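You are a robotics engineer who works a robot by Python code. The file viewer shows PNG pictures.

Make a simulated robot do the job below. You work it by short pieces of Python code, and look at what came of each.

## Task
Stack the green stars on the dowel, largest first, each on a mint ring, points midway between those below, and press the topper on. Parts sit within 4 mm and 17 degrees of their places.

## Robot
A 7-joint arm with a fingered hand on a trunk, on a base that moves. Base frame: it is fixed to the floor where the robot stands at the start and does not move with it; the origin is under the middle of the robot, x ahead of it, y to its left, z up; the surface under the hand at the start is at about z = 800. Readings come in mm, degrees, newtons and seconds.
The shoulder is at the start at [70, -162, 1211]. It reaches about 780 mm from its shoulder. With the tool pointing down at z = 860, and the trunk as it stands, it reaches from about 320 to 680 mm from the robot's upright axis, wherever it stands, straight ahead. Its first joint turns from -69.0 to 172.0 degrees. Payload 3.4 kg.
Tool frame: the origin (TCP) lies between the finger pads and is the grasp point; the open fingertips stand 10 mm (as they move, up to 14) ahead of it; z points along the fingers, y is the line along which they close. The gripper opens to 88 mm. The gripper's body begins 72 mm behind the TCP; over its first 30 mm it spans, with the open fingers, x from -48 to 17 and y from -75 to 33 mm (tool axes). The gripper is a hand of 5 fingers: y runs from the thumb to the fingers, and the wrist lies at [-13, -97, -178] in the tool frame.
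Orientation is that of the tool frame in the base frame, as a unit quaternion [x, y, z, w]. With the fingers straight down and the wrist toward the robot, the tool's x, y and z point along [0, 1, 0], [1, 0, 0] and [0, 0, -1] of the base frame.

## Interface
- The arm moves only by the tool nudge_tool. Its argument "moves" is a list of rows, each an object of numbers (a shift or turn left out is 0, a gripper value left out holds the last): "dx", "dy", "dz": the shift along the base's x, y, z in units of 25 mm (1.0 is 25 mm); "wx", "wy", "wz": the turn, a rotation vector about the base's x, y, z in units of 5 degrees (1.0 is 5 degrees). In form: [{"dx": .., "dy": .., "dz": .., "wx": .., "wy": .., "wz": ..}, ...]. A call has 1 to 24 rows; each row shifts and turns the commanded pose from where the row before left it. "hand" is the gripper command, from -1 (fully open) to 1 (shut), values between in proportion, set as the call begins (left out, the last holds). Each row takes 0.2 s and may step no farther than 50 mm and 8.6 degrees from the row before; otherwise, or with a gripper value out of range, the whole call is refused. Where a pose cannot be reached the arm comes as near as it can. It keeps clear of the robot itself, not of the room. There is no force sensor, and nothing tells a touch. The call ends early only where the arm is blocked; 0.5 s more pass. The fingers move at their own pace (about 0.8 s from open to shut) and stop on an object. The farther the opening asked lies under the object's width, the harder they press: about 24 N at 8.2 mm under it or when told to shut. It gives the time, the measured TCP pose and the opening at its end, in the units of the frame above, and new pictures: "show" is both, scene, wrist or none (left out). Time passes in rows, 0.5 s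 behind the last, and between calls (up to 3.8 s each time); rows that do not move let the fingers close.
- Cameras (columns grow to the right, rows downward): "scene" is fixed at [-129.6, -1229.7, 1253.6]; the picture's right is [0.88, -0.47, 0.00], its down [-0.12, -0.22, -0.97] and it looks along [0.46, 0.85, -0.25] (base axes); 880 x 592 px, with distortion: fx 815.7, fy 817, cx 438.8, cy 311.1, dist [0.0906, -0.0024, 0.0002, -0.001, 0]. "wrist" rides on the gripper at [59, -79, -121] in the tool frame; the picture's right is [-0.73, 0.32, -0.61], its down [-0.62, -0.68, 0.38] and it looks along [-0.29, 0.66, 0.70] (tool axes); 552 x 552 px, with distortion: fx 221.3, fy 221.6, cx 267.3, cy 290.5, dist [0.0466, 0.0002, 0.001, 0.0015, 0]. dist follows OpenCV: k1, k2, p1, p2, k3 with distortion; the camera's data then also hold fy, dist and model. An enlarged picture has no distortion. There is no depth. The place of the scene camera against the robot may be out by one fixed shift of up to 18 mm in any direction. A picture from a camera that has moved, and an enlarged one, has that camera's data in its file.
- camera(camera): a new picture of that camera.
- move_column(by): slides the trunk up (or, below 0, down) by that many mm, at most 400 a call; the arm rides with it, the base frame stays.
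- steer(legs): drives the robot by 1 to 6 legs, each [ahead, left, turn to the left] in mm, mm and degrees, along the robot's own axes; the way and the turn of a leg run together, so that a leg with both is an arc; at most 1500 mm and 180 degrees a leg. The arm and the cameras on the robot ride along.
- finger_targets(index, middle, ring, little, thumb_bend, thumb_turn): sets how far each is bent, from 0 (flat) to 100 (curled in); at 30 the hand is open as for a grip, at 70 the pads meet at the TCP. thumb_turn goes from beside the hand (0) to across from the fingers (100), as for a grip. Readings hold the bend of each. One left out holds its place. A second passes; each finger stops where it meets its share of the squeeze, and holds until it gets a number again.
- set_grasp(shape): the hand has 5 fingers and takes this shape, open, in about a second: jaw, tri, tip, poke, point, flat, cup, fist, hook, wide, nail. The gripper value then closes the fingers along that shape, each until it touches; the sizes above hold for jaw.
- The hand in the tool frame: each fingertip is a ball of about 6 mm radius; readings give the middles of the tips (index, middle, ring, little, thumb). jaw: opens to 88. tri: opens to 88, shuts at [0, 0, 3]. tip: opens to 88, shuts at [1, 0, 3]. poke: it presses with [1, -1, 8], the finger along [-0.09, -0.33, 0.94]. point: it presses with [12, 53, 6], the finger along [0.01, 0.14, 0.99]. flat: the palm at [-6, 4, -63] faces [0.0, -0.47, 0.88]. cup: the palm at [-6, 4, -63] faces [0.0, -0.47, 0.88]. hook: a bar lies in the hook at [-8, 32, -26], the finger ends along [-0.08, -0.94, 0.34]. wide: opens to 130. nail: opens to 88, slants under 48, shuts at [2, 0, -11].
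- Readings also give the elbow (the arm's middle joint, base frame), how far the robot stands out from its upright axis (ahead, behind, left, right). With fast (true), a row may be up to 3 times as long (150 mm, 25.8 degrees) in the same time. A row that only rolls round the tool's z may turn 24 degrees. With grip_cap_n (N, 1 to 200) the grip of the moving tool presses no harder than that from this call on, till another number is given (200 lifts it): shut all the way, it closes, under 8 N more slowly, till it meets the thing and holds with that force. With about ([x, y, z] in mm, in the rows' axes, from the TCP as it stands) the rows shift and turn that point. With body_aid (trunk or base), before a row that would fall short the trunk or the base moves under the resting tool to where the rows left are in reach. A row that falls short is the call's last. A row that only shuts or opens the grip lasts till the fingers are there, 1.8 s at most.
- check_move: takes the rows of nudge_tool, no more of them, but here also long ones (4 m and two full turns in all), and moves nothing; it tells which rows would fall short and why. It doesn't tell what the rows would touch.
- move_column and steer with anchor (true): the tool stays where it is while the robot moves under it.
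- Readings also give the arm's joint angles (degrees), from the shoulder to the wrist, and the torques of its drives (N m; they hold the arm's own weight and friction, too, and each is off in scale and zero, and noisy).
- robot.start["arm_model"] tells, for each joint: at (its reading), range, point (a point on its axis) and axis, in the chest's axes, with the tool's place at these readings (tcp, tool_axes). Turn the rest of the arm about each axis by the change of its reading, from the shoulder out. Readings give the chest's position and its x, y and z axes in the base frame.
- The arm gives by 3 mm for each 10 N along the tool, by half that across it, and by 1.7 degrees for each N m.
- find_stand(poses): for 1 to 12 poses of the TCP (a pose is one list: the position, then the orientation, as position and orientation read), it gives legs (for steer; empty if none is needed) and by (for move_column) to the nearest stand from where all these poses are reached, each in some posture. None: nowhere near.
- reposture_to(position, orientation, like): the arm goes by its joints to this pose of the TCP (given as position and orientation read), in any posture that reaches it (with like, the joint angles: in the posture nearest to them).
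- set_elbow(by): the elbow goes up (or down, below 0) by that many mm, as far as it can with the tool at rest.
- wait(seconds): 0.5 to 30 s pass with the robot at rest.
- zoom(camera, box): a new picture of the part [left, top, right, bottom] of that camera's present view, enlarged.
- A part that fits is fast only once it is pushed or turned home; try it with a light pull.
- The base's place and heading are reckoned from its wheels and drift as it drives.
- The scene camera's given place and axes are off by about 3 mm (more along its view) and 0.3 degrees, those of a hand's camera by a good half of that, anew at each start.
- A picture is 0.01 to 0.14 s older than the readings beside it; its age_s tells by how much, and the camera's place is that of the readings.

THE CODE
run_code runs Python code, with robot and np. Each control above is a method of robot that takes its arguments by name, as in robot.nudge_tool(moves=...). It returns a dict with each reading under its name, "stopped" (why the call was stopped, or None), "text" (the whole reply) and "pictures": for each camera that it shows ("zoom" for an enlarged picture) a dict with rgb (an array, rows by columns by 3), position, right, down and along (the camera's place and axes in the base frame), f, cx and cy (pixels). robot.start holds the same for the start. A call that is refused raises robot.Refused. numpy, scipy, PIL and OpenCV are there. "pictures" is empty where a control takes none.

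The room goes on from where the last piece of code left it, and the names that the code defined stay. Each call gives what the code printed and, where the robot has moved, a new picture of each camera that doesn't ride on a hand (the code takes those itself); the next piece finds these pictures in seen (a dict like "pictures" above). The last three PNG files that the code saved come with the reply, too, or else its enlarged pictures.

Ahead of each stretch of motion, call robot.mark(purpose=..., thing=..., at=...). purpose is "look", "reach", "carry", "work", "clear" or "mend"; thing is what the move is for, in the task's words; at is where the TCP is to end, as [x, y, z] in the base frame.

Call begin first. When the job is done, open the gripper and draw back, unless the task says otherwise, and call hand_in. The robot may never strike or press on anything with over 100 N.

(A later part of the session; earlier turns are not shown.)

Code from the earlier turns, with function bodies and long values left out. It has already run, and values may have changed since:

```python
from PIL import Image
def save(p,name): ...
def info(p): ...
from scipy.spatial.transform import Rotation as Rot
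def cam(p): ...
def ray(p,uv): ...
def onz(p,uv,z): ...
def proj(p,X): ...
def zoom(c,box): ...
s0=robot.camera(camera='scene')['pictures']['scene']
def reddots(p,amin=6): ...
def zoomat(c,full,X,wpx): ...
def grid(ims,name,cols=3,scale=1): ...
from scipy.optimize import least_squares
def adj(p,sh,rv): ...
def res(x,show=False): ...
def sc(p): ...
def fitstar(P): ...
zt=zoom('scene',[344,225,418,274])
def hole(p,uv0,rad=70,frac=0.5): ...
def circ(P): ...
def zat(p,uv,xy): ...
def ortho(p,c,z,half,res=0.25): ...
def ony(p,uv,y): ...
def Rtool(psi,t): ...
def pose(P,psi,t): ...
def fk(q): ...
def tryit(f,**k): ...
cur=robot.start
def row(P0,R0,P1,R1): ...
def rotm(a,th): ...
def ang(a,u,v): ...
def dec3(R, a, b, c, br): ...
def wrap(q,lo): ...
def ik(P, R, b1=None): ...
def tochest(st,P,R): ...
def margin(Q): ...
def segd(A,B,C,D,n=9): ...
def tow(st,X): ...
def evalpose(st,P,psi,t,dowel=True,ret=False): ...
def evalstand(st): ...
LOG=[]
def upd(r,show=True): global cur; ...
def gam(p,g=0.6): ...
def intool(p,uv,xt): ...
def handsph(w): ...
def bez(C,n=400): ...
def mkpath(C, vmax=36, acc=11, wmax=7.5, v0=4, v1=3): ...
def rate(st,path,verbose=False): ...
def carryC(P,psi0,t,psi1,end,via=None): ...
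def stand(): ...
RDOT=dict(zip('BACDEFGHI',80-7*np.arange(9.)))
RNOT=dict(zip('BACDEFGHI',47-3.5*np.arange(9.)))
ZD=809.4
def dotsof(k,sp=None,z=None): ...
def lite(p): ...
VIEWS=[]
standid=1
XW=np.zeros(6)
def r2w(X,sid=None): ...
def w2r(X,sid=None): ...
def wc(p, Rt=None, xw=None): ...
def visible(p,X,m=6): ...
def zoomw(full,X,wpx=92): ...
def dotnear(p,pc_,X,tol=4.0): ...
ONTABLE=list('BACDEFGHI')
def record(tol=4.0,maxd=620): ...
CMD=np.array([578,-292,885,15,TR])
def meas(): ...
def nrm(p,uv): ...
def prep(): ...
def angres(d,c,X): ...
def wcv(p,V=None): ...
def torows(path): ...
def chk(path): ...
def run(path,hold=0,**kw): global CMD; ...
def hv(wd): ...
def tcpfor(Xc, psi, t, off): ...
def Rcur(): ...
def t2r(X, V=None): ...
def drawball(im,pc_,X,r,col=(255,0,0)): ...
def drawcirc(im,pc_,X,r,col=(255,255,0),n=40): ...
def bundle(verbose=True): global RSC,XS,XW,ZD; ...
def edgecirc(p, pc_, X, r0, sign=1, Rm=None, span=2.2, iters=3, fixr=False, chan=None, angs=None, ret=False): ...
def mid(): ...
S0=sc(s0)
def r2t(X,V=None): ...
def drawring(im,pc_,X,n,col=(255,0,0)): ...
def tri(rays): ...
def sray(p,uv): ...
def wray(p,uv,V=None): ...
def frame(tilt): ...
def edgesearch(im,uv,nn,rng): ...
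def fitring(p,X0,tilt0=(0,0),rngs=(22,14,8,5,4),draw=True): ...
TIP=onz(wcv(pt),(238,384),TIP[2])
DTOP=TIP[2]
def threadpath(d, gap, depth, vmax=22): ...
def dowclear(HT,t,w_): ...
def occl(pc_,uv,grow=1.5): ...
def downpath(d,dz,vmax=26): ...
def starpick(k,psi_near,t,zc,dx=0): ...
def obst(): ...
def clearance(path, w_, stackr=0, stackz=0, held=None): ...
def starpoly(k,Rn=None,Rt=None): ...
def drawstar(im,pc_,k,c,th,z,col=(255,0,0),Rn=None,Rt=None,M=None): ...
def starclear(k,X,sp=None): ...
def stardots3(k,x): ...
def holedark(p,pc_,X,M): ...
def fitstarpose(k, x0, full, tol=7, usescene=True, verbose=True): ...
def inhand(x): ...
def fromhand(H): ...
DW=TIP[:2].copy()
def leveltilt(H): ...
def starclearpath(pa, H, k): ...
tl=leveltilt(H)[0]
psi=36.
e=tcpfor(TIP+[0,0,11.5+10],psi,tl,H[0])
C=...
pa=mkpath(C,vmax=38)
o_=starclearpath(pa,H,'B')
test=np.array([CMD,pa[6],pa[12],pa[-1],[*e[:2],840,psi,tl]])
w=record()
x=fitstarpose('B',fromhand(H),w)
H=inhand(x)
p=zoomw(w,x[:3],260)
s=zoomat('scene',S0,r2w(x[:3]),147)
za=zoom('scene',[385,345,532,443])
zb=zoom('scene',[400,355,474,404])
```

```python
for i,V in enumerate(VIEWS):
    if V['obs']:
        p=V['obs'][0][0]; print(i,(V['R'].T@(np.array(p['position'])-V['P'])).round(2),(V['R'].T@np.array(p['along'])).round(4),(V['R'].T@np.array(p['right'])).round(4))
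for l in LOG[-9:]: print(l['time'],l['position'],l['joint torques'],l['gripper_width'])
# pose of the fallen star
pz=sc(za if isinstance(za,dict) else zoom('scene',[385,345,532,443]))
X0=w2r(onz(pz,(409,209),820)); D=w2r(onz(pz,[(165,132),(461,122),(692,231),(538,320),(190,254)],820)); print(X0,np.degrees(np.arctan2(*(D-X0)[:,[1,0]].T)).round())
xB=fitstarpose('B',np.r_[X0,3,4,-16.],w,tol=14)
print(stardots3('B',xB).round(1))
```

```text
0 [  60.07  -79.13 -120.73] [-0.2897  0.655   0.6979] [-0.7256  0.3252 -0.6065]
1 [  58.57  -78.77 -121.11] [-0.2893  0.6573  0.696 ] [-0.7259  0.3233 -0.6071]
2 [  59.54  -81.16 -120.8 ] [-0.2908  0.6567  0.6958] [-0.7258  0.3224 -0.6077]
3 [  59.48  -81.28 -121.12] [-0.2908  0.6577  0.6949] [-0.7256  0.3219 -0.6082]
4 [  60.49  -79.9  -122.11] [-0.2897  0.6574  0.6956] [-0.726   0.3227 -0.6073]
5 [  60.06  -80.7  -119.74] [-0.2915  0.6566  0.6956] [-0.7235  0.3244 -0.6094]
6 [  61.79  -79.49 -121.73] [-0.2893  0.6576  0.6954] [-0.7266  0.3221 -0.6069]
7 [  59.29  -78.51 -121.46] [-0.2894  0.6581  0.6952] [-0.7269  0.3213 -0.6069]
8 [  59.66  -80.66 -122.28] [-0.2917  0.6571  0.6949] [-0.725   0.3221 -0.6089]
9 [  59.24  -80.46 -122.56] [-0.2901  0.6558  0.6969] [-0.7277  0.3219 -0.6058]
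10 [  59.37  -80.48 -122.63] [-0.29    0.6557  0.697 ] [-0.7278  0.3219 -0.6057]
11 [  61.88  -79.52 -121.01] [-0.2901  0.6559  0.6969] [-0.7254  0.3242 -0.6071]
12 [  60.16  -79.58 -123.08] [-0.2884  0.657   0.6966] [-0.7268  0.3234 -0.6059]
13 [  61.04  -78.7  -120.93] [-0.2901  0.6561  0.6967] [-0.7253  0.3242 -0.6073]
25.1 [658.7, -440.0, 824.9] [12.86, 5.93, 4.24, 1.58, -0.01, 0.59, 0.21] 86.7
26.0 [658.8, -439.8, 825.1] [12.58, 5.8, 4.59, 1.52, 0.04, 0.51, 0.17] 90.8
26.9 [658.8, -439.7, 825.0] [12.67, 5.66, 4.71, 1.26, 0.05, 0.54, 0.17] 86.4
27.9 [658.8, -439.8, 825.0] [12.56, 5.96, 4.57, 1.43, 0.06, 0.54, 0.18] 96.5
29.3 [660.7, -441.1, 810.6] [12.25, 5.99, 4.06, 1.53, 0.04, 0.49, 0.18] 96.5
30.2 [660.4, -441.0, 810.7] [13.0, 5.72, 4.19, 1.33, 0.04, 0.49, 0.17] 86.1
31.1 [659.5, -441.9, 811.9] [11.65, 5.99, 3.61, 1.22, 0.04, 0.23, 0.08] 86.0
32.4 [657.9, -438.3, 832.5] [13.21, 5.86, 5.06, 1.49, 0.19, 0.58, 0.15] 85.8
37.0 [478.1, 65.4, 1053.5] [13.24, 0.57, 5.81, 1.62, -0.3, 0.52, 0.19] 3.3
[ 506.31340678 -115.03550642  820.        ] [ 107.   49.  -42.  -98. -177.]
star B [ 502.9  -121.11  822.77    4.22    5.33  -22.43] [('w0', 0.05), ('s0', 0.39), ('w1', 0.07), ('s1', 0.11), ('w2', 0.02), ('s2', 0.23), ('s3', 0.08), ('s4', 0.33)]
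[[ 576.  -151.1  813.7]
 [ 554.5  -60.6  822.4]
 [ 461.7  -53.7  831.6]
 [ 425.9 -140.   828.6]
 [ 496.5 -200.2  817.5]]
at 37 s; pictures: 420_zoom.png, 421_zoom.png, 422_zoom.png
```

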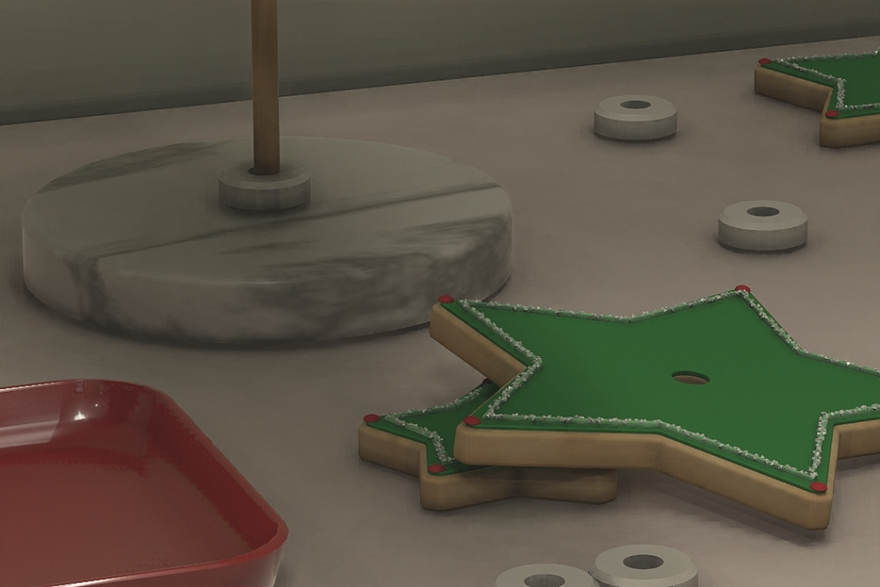

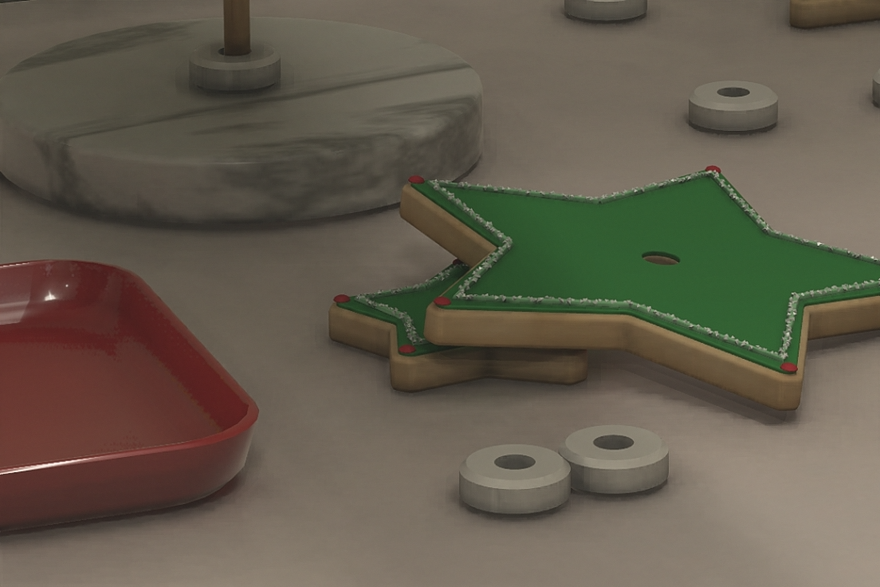

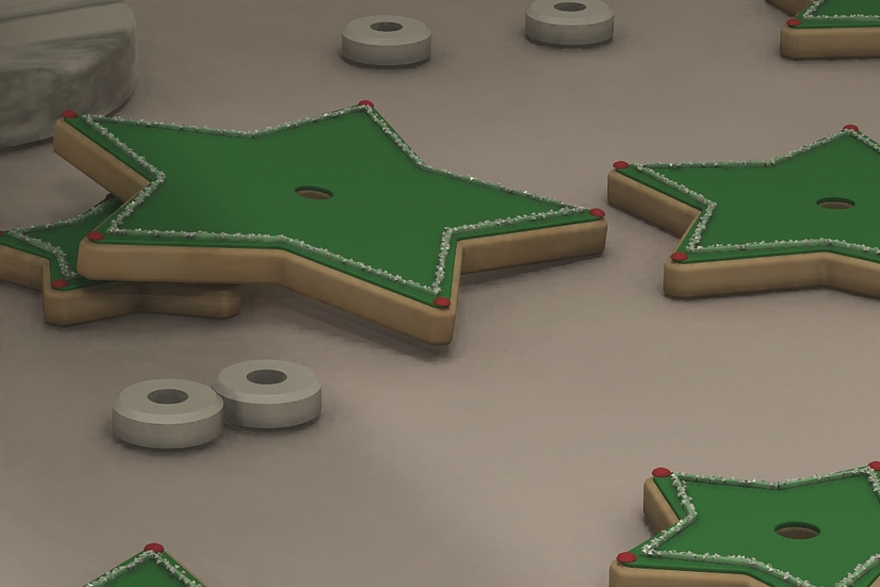

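```python
Ms=[np.array([V['obs'][0][0][n] for n in('right','down','along')])@V['R'] for V in VIEWS if V['obs']]
u_,_,vt_=np.linalg.svd(np.mean(Ms,0)); M0=u_@vt_
C0=np.mean([V['R'].T@(np.array(V['obs'][0][0]['position'])-V['P']) for V in VIEWS if V['obs']],0); print(C0)
def campose(p):
    c,R,_,_=cam(p); Rt=R.T@M0; return c-Rt@C0,Rt
for V in VIEWS:
    V['Pread']=V['P'].copy(); V['P'],V['R']=campose(V['obs'][0][0])
# B and G observations after the fall must not count
for V in VIEWS[13:]: V['obs']=[o for o in V['obs'] if o[2][0] not in 'BG']
ONTABLE.remove('G')
XW[:3]=0
bundle(); ZR=ZD-1.5; ZT=ZR-10; S0=sc(s0)
errs={2:(1.3,-.3,.8),3:(.73,1.55,-.61),4:(.66,1.16,-.13),5:(.93,.43,0),6:(1.58,-1.14,-.74),7:(-.32,.06,.16),8:(-.14,.86,-.53),11:(.05,.03,1.33),12:(.45,.63,-.07),13:(1.36,.1,.36)}
for i,e_ in errs.items():
    V=VIEWS[i]; print(i,'read-cmd',e_,'cam-cmd',(V['P']-V['Pread']+e_).round(2),'fit-cmd',(V['P']+V['n'][:3]-V['Pread']+e_).round(2))
```

```text
[  60.04614076  -79.8808018  -121.51885892]
XS [ 5.51  1.34  8.95  0.28 -0.12 -0.19] XW [-1.95  1.51  0.31  0.04 -0.11  0.03] +- [0.28 0.4  0.41 0.05 0.04 0.06] ZD 812.53 +- 0.49 rs -0.69
FR {0: array([0., 0., 0.]), 1: array([-0.32,  2.06,  0.12])} rms [0.21, 0.37, 0.32, 0.24, 0.24, 0.46, 0.7, 0.73]
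noise [[ 0.18 -0.34 -0.09 -0.   -0.01 -0.07]
 [-0.03 -0.55 -0.64 -0.13  0.06 -0.05]
 [ 0.04 -0.67 -0.39 -0.11  0.01  0.  ]]
2 read-cmd (1.3, -0.3, 0.8) cam-cmd [ 0.15 -0.94 -0.06] fit-cmd [-0.05  0.26 -0.01]
3 read-cmd (0.73, 1.55, -0.61) cam-cmd [-0.33  0.7  -1.09] fit-cmd [-0.34  0.96 -0.61]
4 read-cmd (0.66, 1.16, -0.13) cam-cmd [0.71 1.4  0.65] fit-cmd [-0.54  0.96  0.13]
5 read-cmd (0.93, 0.43, 0) cam-cmd [ 0.08  0.15 -1.62] fit-cmd [ 0.19  0.29 -0.74]
6 read-cmd (1.58, -1.14, -0.74) cam-cmd [0.91 0.46 0.21] fit-cmd [ 1.01 -0.02 -0.25]
7 read-cmd (-0.32, 0.06, 0.16) cam-cmd [ 1.27  0.68 -0.06] fit-cmd [1.3  0.87 0.03]
8 read-cmd (-0.14, 0.86, -0.53) cam-cmd [-1.01  0.07  0.13] fit-cmd [-0.64  0.19  0.09]
11 read-cmd (0.05, 0.03, 1.33) cam-cmd [0.65 1.86 1.4 ] fit-cmd [0.83 1.52 1.31]
12 read-cmd (0.45, 0.63, -0.07) cam-cmd [0.77 0.42 1.43] fit-cmd [ 0.74 -0.13  0.79]
13 read-cmd (1.36, 0.1, 0.36) cam-cmd [1.56 1.66 0.16] fit-cmd [ 1.6   0.99 -0.23]
at 37 s; pictures: none, as the robot has not moved
```

```python
def Rtool(psi,t,phi=0.):
    return Rot.from_euler('ZYX',[psi,phi,t],degrees=True).as_matrix()@np.array([[0,1,0],[1,0,0],[0,0,-1.]])
def meas():
    e=Rot.from_matrix(Rcur()@Rtool(0,0).T).as_euler('ZYX',degrees=True); return np.r_[cur['position'],e[0],e[2],e[1]]
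def p6(a): a=np.array(a,float); return np.r_[a,0.] if len(a)==5 else a
def mkpath(C,vmax=36,acc=11,wmax=7.5,v0=4,v1=3):
    X=bez([p6(c) for c in C]); d=np.diff(X,axis=0)
    ds=np.maximum(np.linalg.norm(d[:,:3],axis=1),np.linalg.norm(d[:,3:],axis=1)*vmax/wmax)+1e-9
    s=np.r_[0,np.cumsum(ds)]; L=s[-1]; sm=(s[1:]+s[:-1])/2
    v=np.minimum(vmax,np.minimum(np.sqrt(v0**2+2*acc*sm),np.sqrt(v1**2+2*acc*0.7*(L-sm))))
    T=np.r_[0,np.cumsum(ds/v)]; n=max(1,int(np.ceil(T[-1]))); tt=np.linspace(0,T[-1],n+1)
    return np.stack([np.interp(tt,T,X[:,i]) for i in range(6)],1)
def torows(path):
    path=[p6(a) for a in path]
    return [row(a[:3],Rtool(*a[3:]),b[:3],Rtool(*b[3:])) for a,b in zip(path[:-1],path[1:])]
CMD=p6(CMD)
def run(path,hold=0,**kw):
    global CMD
    path=np.array([p6(a) for a in path]); assert np.allclose(path[0],CMD,atol=1e-6),(path[0],CMD)
    rows=torows(path)+[dict(dx=0)]*hold; assert len(rows)<=24,len(rows)
    r=robot.nudge_tool(moves=rows,**kw); upd(r,False); CMD=path[-1].copy()
    print('t',r['time'],'P',r['position'],'err',(meas()-CMD).round(1),'w',r['gripper_width'],'q',np.round(r['joint angles']).astype(int).tolist(),'tips',r['fingertips'][0],r['fingertips'][4],r['shape'])
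    if r['stopped']: print(r['text']); raise RuntimeError('stopped')
    return r
def tcpfor(Xc,psi,t,off,phi=0.): return np.array(Xc,float)-Rtool(psi,t,phi)@np.array(off,float)
def V6(x=0,y=0,z=0): return np.array([x,y,z,0,0,0.])
def fitview(V):
    n0=np.r_[(V['Pread']-V['P'])*0.5,0,0,0]
    if not V['obs']: V['n']=n0; return
    d=np.array([nrm(p,uv) for p,uv,_ in V['obs']]); c0=np.array(V['obs'][0][0]['position'])
    X=w2r(np.array([dotsof(k)[j] for _,_,(k,j) in V['obs']]),V['sid']); Mw=Rot.from_rotvec(np.radians(V['R']@XW[3:])).as_matrix()
    def f(n):
        Mn=Rot.from_rotvec(np.radians(n[3:])).as_matrix(); c=V['P']+Mn@(c0+V['R']@XW[:3]-V['P'])+n[:3]
        return np.r_[angres(d@(Mn@Mw).T,c,X).ravel()/5e-4,(n-n0)/[.55,.55,.55,.12,.12,.12]]
    V['n']=least_squares(f,n0,loss='soft_l1',f_scale=2.5).x
def record(tol=4.0,maxd=560):
    full=robot.camera(camera='wrist')['pictures']['wrist']; obs=[]
    for k in ONTABLE:
        D=w2r(dotsof(k)); vis=visible(wc(full),D,10)&(np.linalg.norm(D-full['position'],axis=1)<maxd)
        for j in np.nonzero(vis)[0]:
            p=zoomw(full,D[j]); uv=dotnear(p,wc(p),D[j],tol)
            if uv is not None: obs.append((lite(p),uv,(k,int(j))))
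    P,R=campose(full)
    VIEWS.append(dict(P=P,R=R,Pread=np.array(cur['position']),sid=standid,obs=obs,cmd=CMD.copy())); fitview(VIEWS[-1])
    print('view',len(VIEWS)-1,'dots',len(obs),'true-cmd',(P+VIEWS[-1]['n'][:3]-CMD[:3]).round(2)); return full
def Rv(V=None):
    V=VIEWS[-1] if V is None else V; return Rot.from_rotvec(np.radians(V['n'][3:])).as_matrix()@V['R']
def inhand(x): return r2t(x[:3]),Rv().T@frame(x[3:5])@rotm([0,0,1],np.radians(x[5]))
def fromhand(H):
    M=Rv()@H[1]; n=M[:,2]; ax=np.cross([0,0,1.],n); s=np.linalg.norm(ax); rv=np.degrees(np.arcsin(s))*ax/max(s,1e-9)
    Mz=frame(rv[:2]).T@M; return np.r_[t2r(H[0]),rv[:2],np.degrees(np.arctan2(Mz[1,0],Mz[0,0]))]
w=record()
pt=zoomw(w,TIP,40); im=gam(pt,0.7).copy(); drawcirc(im,wcv(pt),TIP,2.1,(255,0,0)); drawcirc(im,wcv(pt),TIP-[0,0,5.2],4,(255,0,0)); Image.fromarray(im).save('g.png')
xB=fitstarpose('B',xB,w,tol=4)
def graspon(k,x,psi_near,trel,depth,tipmid=(0.3,-1.2,2.1)):
    # hand pose whose fingertips lie 'depth' under the dot plane, in two notches
    Ms=frame(x[3:5]); psi=x[5]-18+72*np.round((psi_near-(x[5]-18))/72)
    R=Ms@Rtool(psi,trel); u=Ms@np.array([-np.sin(np.radians(psi)),np.cos(np.radians(psi)),0])
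    Mid=x[:3]-u*(RNOT[k]+6.6)*np.cos(np.radians(72))-Ms[:,2]*depth
    e=Rot.from_matrix(R@Rtool(0,0).T).as_euler('ZYX',degrees=True)
    return np.r_[Mid-R@np.array(tipmid),e[0],e[2],e[1]]
G=graspon('B',xB,30,16,8.0); print(G.round(1))
e=G+V6(z=24)
C=[CMD,CMD+V6(25,-60,5),[*(e[:3]+[15,25,120]),33,22,1],e+V6(z=30),e]
pa=mkpath(C); print(len(pa),rate(stand(),pa),chk(pa),clearance(pa,88).min())
```

```text
view 14 dots 3 true-cmd [ 1.58  0.59 -0.09]
star B [ 502.26 -121.77  822.25    4.3     5.36  -22.45] [('w0', 0.04), ('s0', 0.31), ('w1', 0.05), ('s1', 0.03), ('w2', 0.02), ('s2', 0.13), ('s3', 0.08), ('s4', 0.22)]
[ 511.7 -135.5  814.2   31.7   22.5    2.3]
14 36.62236584812538 every row is in reach 38.84180875339055
at 37 s; pictures: scene, g.png
```

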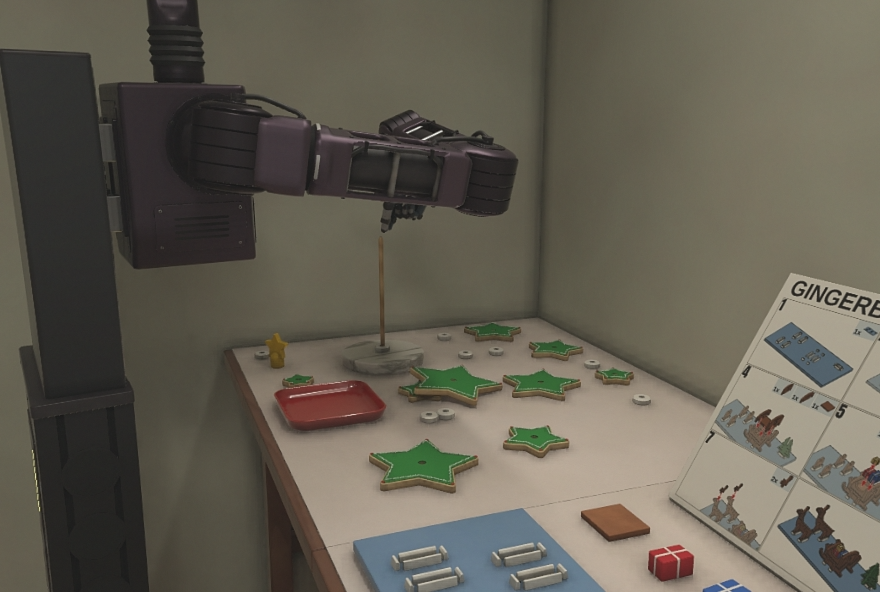

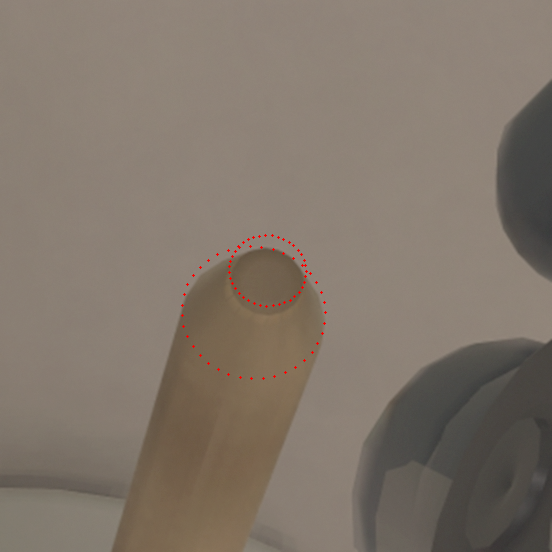

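```python
TIPOBS=[(len(VIEWS)-1,lite(pt),(265,281))]
print(tri([sray(zt,(436,143)),wray(pt,(265,281))]))
robot.mark(purpose='mend',thing='largest green star',at=[float(a) for a in G[:3]])
r=run(pa,hand=-1)
r=upd(robot.finger_targets(thumb_bend=10)); print(r['fingertips'],r['bend'])
w=record(); xB=fitstarpose('B',xB,w,tol=4)
p=zoomw(w,xB[:3],260); s=zoomat('scene',S0,r2w(xB[:3]),147)
im=gam(p,0.8).copy()
for j in (0,4): drawball(im,wcv(p),t2r(cur['fingertips'][j]),6)
im2=gam(s,0.8).copy()
for j in (0,4): drawball(im2,sc(s),r2w(t2r(cur['fingertips'][j])),6)
grid([im,im2],'g.png',2)
```

```text
(array([ 467.1701136 ,   79.23730398, 1032.9872354 ]), [0.03448229987801325, 0.0344822998781645])
t 40.0 P [512.3, -134.2, 838.1] err [ 0.6  1.3 -0.1  0.4  0.  -0.3] w 82.5 q [57, 42, -87, 101, 60, -36, 38] tips [-0.4, 49.7, 2.1] [-0.1, -49.5, 1.3] tip
stopped: None | P [512.5, -134.4, 838.4] w 97.0 q [57.0, 42.2, -86.8, 100.8, 60.3, -35.7, 38.3] elb [332.4, -455.5, 1076.6] t 40.9
[[-0.4, 49.7, 2.1], [-6.4, -2.6, -38.8], [-21.0, -5.8, -45.5], [-29.8, -7.7, -52.7], [-0.9, -63.6, -3.9]] [31.0, 93.0, 95.0, 96.0, 7.0, 97.0]
view 15 dots 11 true-cmd [0.99 0.76 0.78]
star B [ 502.2  -121.97  822.44    4.49    5.54  -22.43] [('s0', 0.24), ('w1', 0.05), ('s1', 0.15), ('w2', 0.05), ('s2', 0.31), ('s3', 0.22), ('w4', 0.04), ('s4', 0.14)]
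at 41 s; pictures: scene, g.png
```

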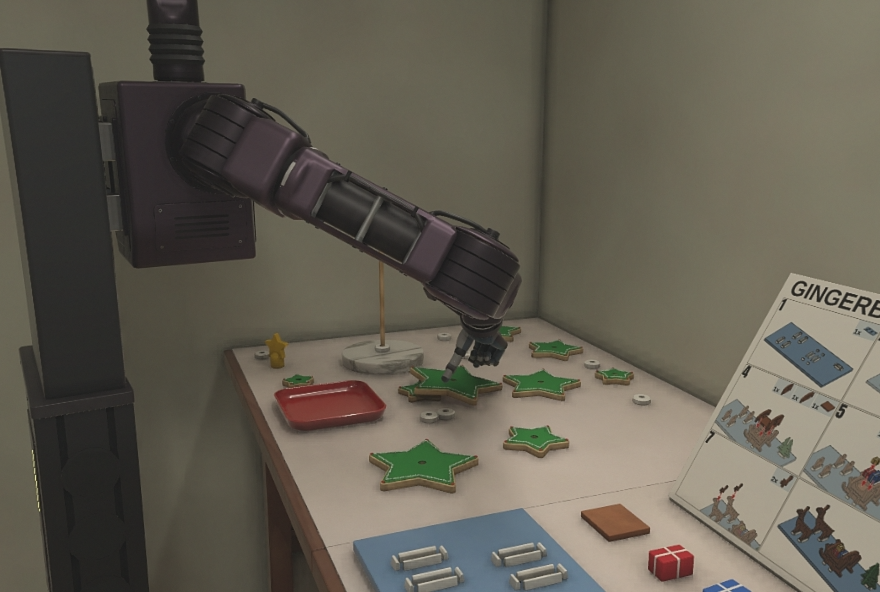

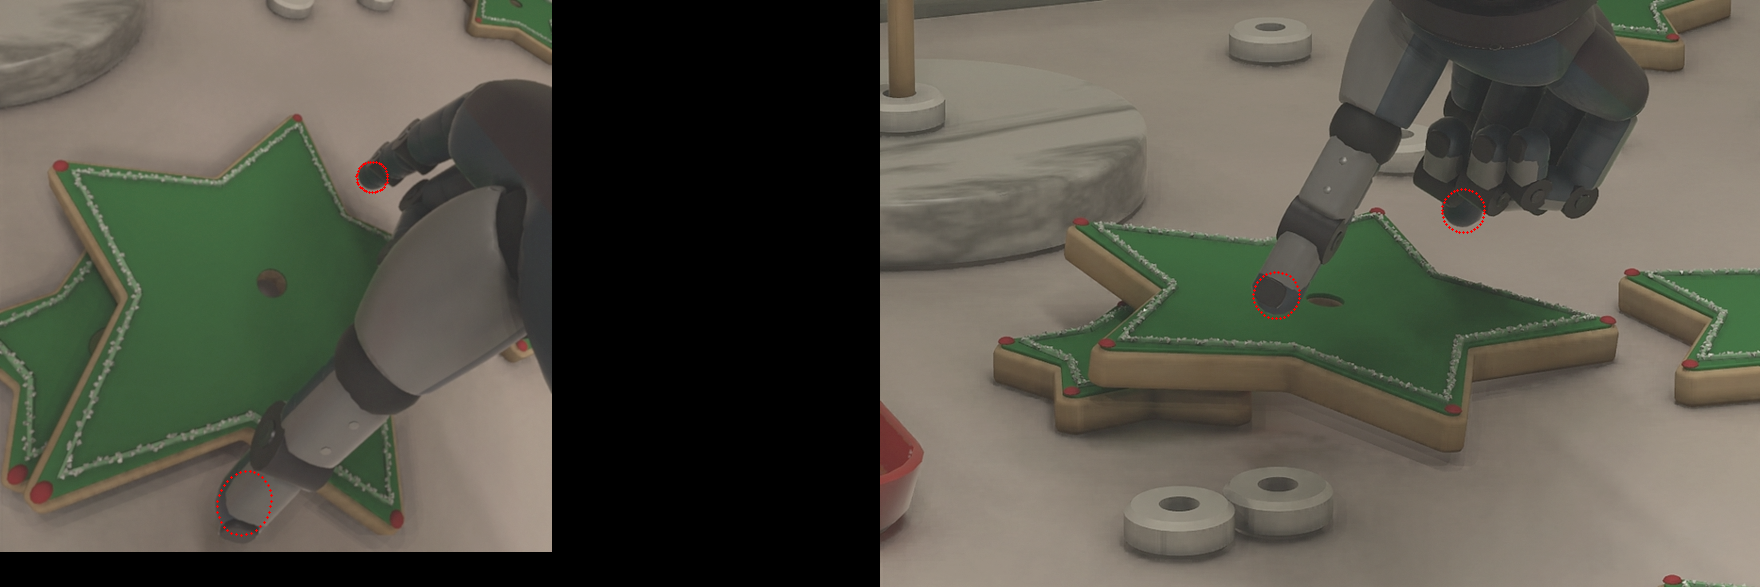

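```python
def truepose():
    V=VIEWS[-1]; e=Rot.from_matrix(Rv()@Rtool(0,0).T).as_euler('ZYX',degrees=True); return np.r_[V['P']+V['n'][:3],e[0],e[2],e[1]]
G=graspon('B',xB,30,16,8.3); d=G-truepose(); print(d.round(2)); d[3:]=0
ya=np.r_[Rv()[:,1],0,0,0]; D=d*[1,1,0,0,0,0]; dz=V6(z=d[2])
pa=np.array([CMD,CMD+D*0.6+ya*3+dz*0.15,CMD+D+ya*5+dz*0.42,CMD+D+ya*5+dz*0.7,CMD+D+ya*5+dz*0.9,CMD+D+ya*4+dz,CMD+D+ya*3+dz])
r=run(pa,grip_cap_n=10)
r=upd(robot.set_grasp(shape='tip')); print(r['fingertips'],r['bend'])
r=run([CMD],hold=1,hand=1)
w=record(); x=fitstarpose('B',xB,w); H=inhand(x)
def tipdepth(H): return [round(float((H[0]-np.array(cur['fingertips'][j]))@H[1][:,2]),2) for j in (0,4)]
print(H[0].round(2),leveltilt(H),'tips under dot plane',tipdepth(H))
p=zoomw(w,x[:3],260); s=zoomat('scene',S0,r2w(x[:3]),147)
grid([gam(p,0.8),gam(s,0.8)],'g.png',2)
```

```text
[ -1.1   -0.91 -24.96  -0.21   0.31   0.33]
t 42.4 P [514.0, -134.1, 812.5] err [ 0.8  0.7 -0.6 -0.2  0.1 -0.3] w 97.0 q [54, 40, -87, 96, 60, -33, 37] tips [-0.4, 49.7, 2.1] [-0.9, -63.6, -3.9] fingers
stopped: None | P [513.8, -134.0, 812.6] w 77.1 q [54.5, 40.4, -87.3, 96.4, 59.7, -32.9, 36.6] elb [331.8, -448.7, 1065.8] t 43.3
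[[-0.2, 51.1, 0.8], [-6.4, -2.6, -38.8], [-21.0, -5.8, -45.5], [-29.8, -7.7, -52.7], [0.0, -53.2, -0.7]] [29.0, 93.0, 95.0, 96.0, 34.0, 97.0]
t 44.3 P [515.8, -134.1, 815.2] err [ 2.6  0.7  2.1 -0.2  0.2 -0.5] w 84.8 q [55, 40, -87, 97, 60, -33, 37] tips [0.7, 47.8, 2.3] [0.2, -54.3, 0.3] tip
view 16 dots 13 true-cmd [2.63 1.89 1.99]
star B [ 503.77 -119.45  822.3     3.07    5.7   -22.18] [('w1', 0.07), ('w2', 0.08), ('s2', 0.26), ('w4', 0.04)]
[19.12 -3.45  0.3 ] (16.968881001632372, 1.491016519049532) tips under dot plane [5.96, 6.85]
at 44 s; pictures: scene, g.png
```

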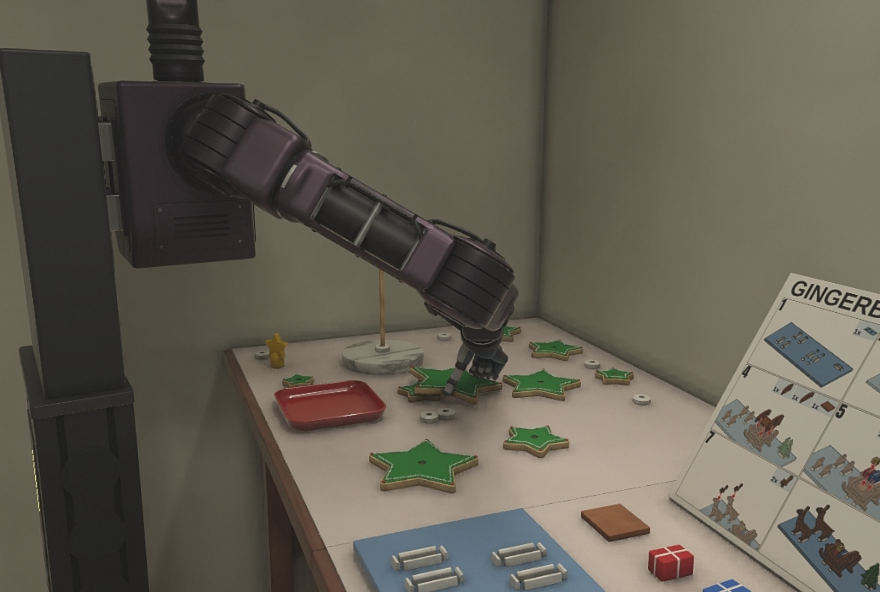

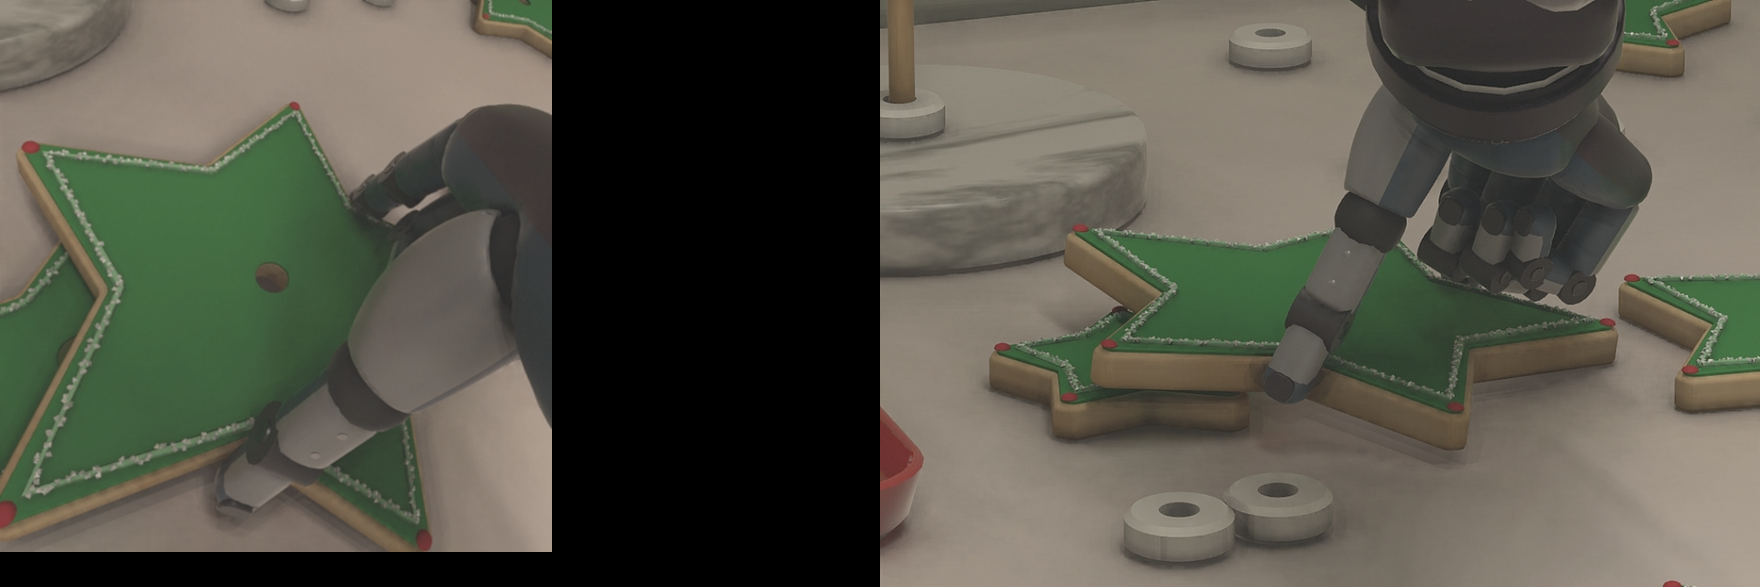

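```python
robot.mark(purpose='mend',thing='largest green star',at=[float(a) for a in (CMD+V6(z=18))[:3]])
pa=mkpath([CMD,CMD+[0,0,18,0,-3,-2]],acc=6,v0=2); r=run(pa)
w=record(); x=fitstarpose('B',fromhand(H),w); H=inhand(x); print(H[0].round(2),np.round(leveltilt(H),2),tipdepth(H))
r=upd(robot.wait(seconds=2.0)); print(r['fingertips'],r['bend'])
w=record(); x=fitstarpose('B',fromhand(H),w); H=inhand(x); print(H[0].round(2),np.round(leveltilt(H),2),tipdepth(H))
p=zoomw(w,x[:3],260); s=zoomat('scene',S0,r2w(x[:3]),147)
grid([gam(p,0.8),gam(s,0.8)],'g.png',2)
```

```text
t 45.4 P [513.9, -134.6, 832.4] err [ 0.7  0.2  1.3 -0.2  0.1 -0.1] w 84.8 q [54, 42, -85, 102, 52, -37, 42] tips [0.4, 46.8, 2.0] [1.1, -52.2, -0.6] tip
view 17 dots 11 true-cmd [0.64 1.09 0.78]
star B [ 502.18 -121.15  833.85   -3.94   -1.01  -21.8 ] [('s0', 0.1), ('w1', 0.0), ('w4', 0.0)]
[16.45 -3.41  3.79] [23.36  0.95] [3.89, 2.87]
stopped: None | P [513.7, -134.8, 832.3] w 84.9 q [54.4, 41.9, -85.2, 101.9, 52.2, -36.6, 42.0] elb [327.1, -455.4, 1068.5] t 47.4
[[0.4, 46.8, 2.0], [-6.8, -2.2, -49.6], [-20.9, -4.2, -54.5], [-30.6, -4.6, -59.0], [1.1, -52.2, -0.6]] [31.0, 100.0, 100.0, 100.0, 30.0, 97.0]
view 18 dots 11 true-cmd [0.44 0.81 0.64]
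star B [ 501.55 -120.59  835.11   -5.65   -0.93  -22.42] [('w1', 0.09), ('w2', 0.09), ('s2', 0.25), ('w4', 0.06)]
[17.8  -3.35  2.81] [24.83  1.89] [4.91, 5.54]
at 47 s; pictures: scene, g.png
```

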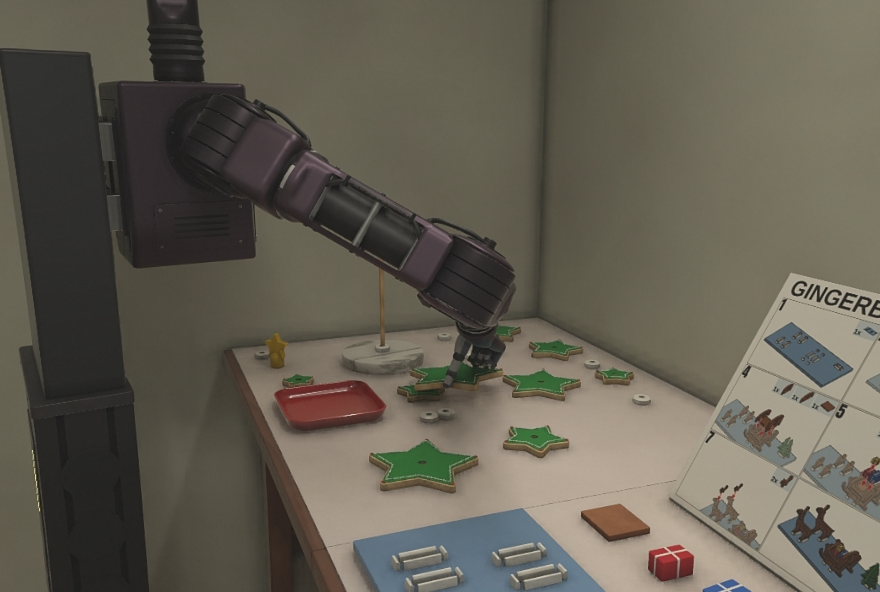

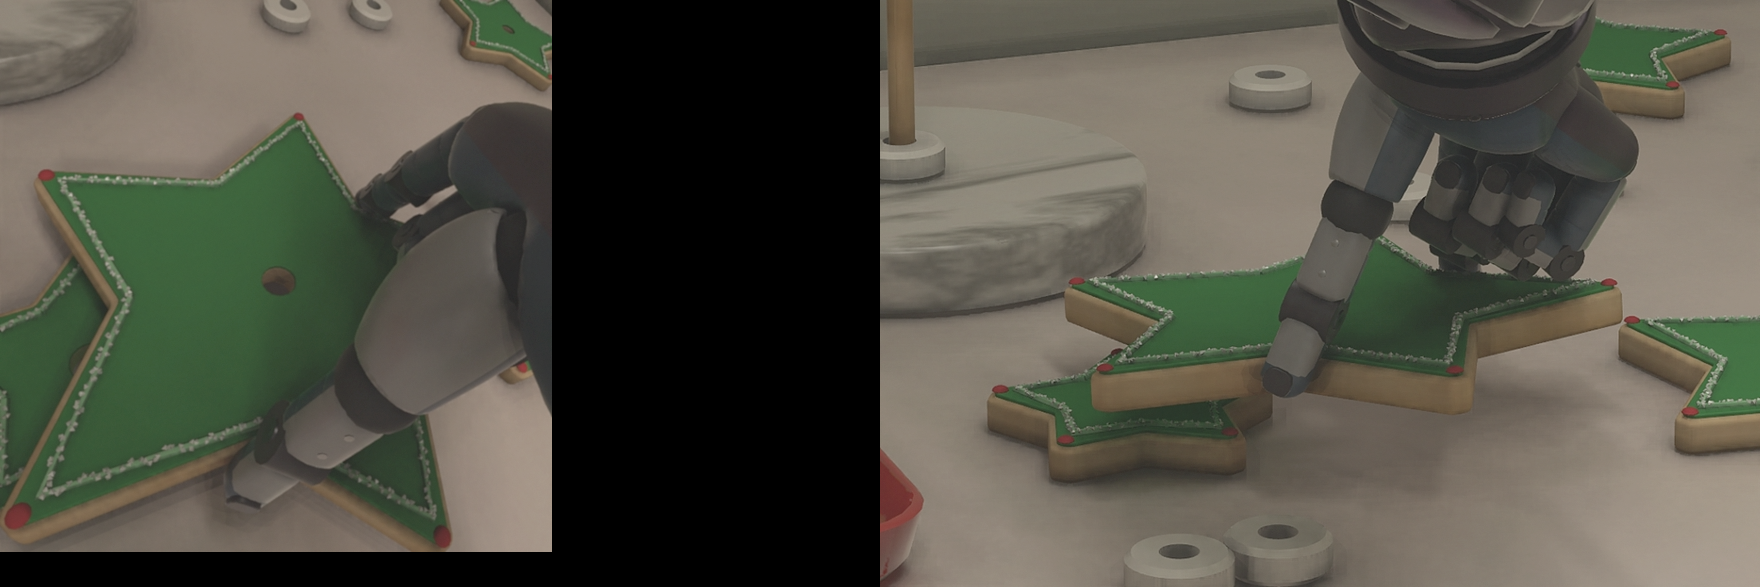

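```python
def fitstarpose(k,x0,full,tol=7,usescene=True,verbose=True):
    global LASTO
    x=np.array(x0,float)
    for it in range(3):
        D=stardots3(k,x); O=[]; vis=visible(wc(full),D,8); tl=(tol,4,2.0)[it]
        for j in range(5):
            if vis[j]:
                p=zoomw(full,D[j],130 if it==0 else 92); uv=dotnear(p,wcv(p),D[j],tl*(1.5 if it==0 else 1))
                if uv is not None: O.append((j,*wray(p,uv),0.1,'w'))
            if usescene and (it>0 or len(O)<1 or usescene==2):
                p=zoomat('scene',S0,r2w(D[j]),147); uv=dotnear(p,sc(p),r2w(D[j]),tl)
                if uv is not None: O.append((j,*sray(p,uv),0.7,'s'))
        M=frame(x[3:5]); Xh=x[:3]-M[:,2]*0.9; inl=0
        if it>0 and visible(wc(full),Xh,30)[0]:
            p=zoomw(full,Xh,60); Xc,rr,inl=edgecirc(p,wcv(p),Xh,5.2,1,M,span=2.0,chan=[-1,1,0]); 
            if inl>0.45 and abs(rr-5.2)<0.4:
                c=wcv(p)['position']; v=(Xc-c)/np.linalg.norm(Xc-c); O.append((5,c,v,0.2,'h'))
        def DD(y): return np.vstack([stardots3(k,y),y[:3]-frame(y[3:5])[:,2]*0.9])
        def f(y):
            D=DD(y); return np.concatenate([np.cross(v,D[j]-c)/s for j,c,v,s,_ in O]+[(y-x0)/[6,6,4,10,10,10]])
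        oo=least_squares(f,x,loss='soft_l1',f_scale=2); x=oo.x
    D=DD(x); LASTO=[(n+str(j),Rv().T@v) for j,c,v,s,n in O if n!='s']
    if verbose: print('star',k,x.round(2),[(n+str(j),round(float(np.linalg.norm(np.cross(v,D[j]-c))),2)) for j,c,v,s,n in O])
    return x
x=fitstarpose('B',fromhand(H),w); H=inhand(x); print(H[0].round(2),np.round(leveltilt(H),2),tipdepth(H)); O1=dict(LASTO)
r=upd(robot.wait(seconds=2.0)); print(r['fingertips'],r['bend'])
w=record(); x=fitstarpose('B',fromhand(H),w); H=inhand(x); print(H[0].round(2),np.round(leveltilt(H),2),tipdepth(H))
for n,v in LASTO:
    if n in O1: print(n,((v-O1[n])*160).round(2))
s=zoomat('scene',S0,r2w(x[:3]),147); Image.fromarray(gam(s,0.8)).save('g.png')
```

```text
star B [ 501.93 -121.03  834.35   -4.59   -0.61  -22.02] [('s0', 0.45), ('w1', 0.08), ('w2', 0.09), ('s2', 0.69), ('s3', 0.55), ('w4', 0.09), ('s4', 0.39), ('h5', 0.19)]
[17.   -3.24  3.32] [23.76  1.61] [4.07, 4.19]
stopped: None | P [513.7, -134.8, 832.3] w 84.9 q [54.4, 41.9, -85.2, 101.9, 52.2, -36.6, 42.0] elb [327.1, -455.4, 1068.5] t 49.4
[[-0.2, 47.6, 1.8], [-6.8, -2.2, -49.6], [-20.9, -4.2, -54.5], [-30.6, -4.6, -59.0], [1.1, -52.2, -0.6]] [31.0, 100.0, 100.0, 100.0, 30.0, 97.0]
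view 19 dots 11 true-cmd [0.43 0.82 0.65]
star B [ 502.27 -120.86  834.03   -4.91   -0.63  -22.1 ] [('s0', 0.49), ('w1', 0.07), ('w2', 0.08), ('s2', 0.72), ('s3', 0.57), ('w4', 0.08), ('s4', 0.37), ('h5', 0.19)]
[16.87 -2.86  3.62] [24.04  1.75] [3.74, 4.08]
w1 [-0.24 -0.08  0.06]
w2 [-0.38  0.14  0.01]
w4 [ 0.06  0.36 -0.04]
h5 [-0.01  0.16 -0.1 ]
at 49 s; pictures: scene, g.png
```

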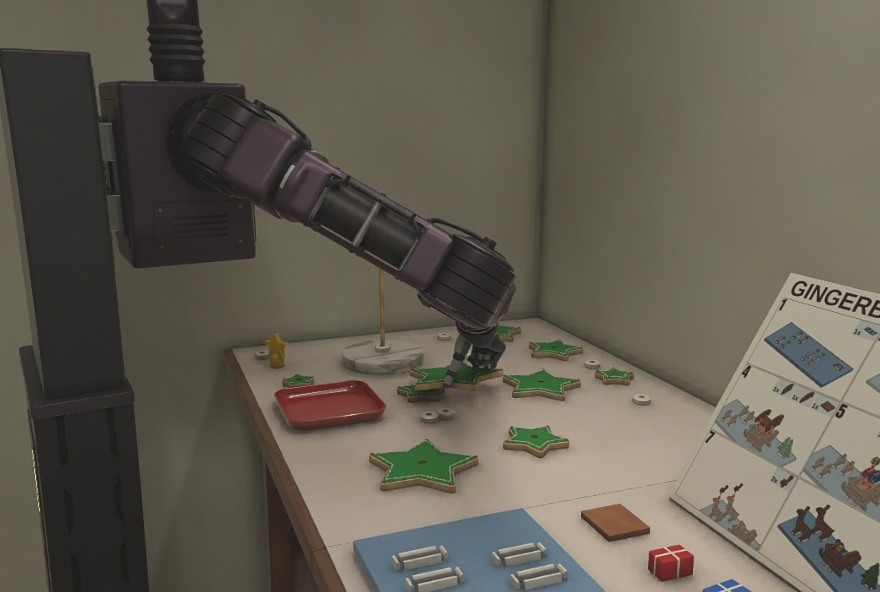

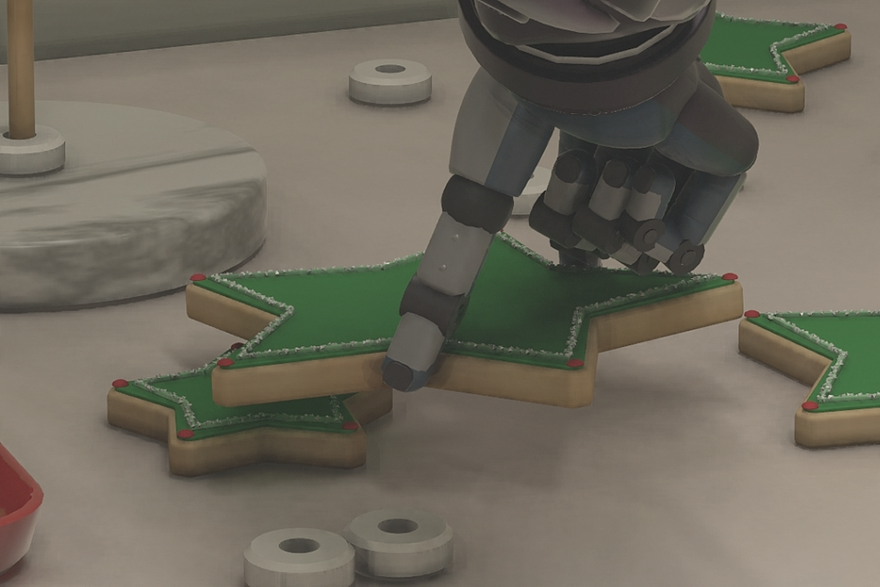

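```python
TIP=np.array([467.2,79.4,1033.0]); DW=TIP[:2].copy(); DTOP=TIP[2]
def starclearpath(pa,H,k):
    out=[]; f=np.linspace(0,len(pa)-1,len(pa)*5); P=np.stack([np.interp(f,np.arange(len(pa)),pa[:,i]) for i in range(6)],1)
    for p in P:
        c=p[:3]+Rtool(*p[3:])@H[0]; r=np.linalg.norm(c[:2]-DW)
        out.append((r-RDOT[k]-9,c[2]-11.5-DTOP,r))
    return np.array(out)
tl,ph=leveltilt(H); ph=-ph; psi=36.
BIAS=np.array([1.2,0.4,-0.2])
e=np.r_[tcpfor(TIP+[0,0,11.5+9],psi,tl,H[0],ph)-BIAS,psi,tl,ph]
C=[CMD,CMD+[0,0,60,0,2,-1],[515,-115,1050,34,tl,ph],[500,-40,1085,36,tl,ph],e+V6(z=26),e+V6(z=13),e]
pa=mkpath(C,vmax=40,acc=13); o_=starclearpath(pa,H,'B'); print(len(pa),rate(stand(),pa),chk(pa)); print(o_[o_[:,0]<25][::3].round().T)
assert (o_[(o_[:,0]<10)&(o_[:,2]>10),1]>20).all()
robot.mark(purpose='carry',thing='largest green star',at=[float(e[0]),float(e[1]),842.])
r=run(pa)
w=record(); x=fitstarpose('B',fromhand(H),w); H=inhand(x); print(H[0].round(2),np.round(leveltilt(H),2),tipdepth(H))
p=zoomw(w,x[:3],260); s=zoomat('scene',S0,r2w(x[:3]),147)
grid([gam(p,0.8),gam(s,0.8)],'g.png',2)
```

```text
15 35.74913266922144 every row is in reach
[[ 22.   1. -21. -40. -58. -71. -82. -86. -87. -87.]
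 [ 34.  38.  38.  37.  36.  32.  28.  20.  15.  11.]
 [110.  89.  68.  49.  31.  18.   7.   3.   1.   1.]]
t 52.6 P [480.0, 68.1, 1050.6] err [ 1.7  1.   0.4 -0.2  0.   0. ] w 85.5 q [81, 14, -81, 108, 60, -60, 69] tips [-0.2, 47.6, 1.8] [-0.1, -50.7, 0.7] tip
view 20 dots 2 true-cmd [2.15 1.12 0.81]
star B [ 469.71   80.76 1051.29   -5.4    -3.85  -18.01] [('s0', 0.5), ('w1', 0.1), ('w2', 0.1), ('s2', 0.39), ('s3', 0.18), ('w4', 0.09), ('s4', 0.27), ('h5', 0.15)]
[15.17 -1.41  6.43] [30.62  1.74] [2.36, 4.34]
at 53 s; pictures: scene, g.png
```

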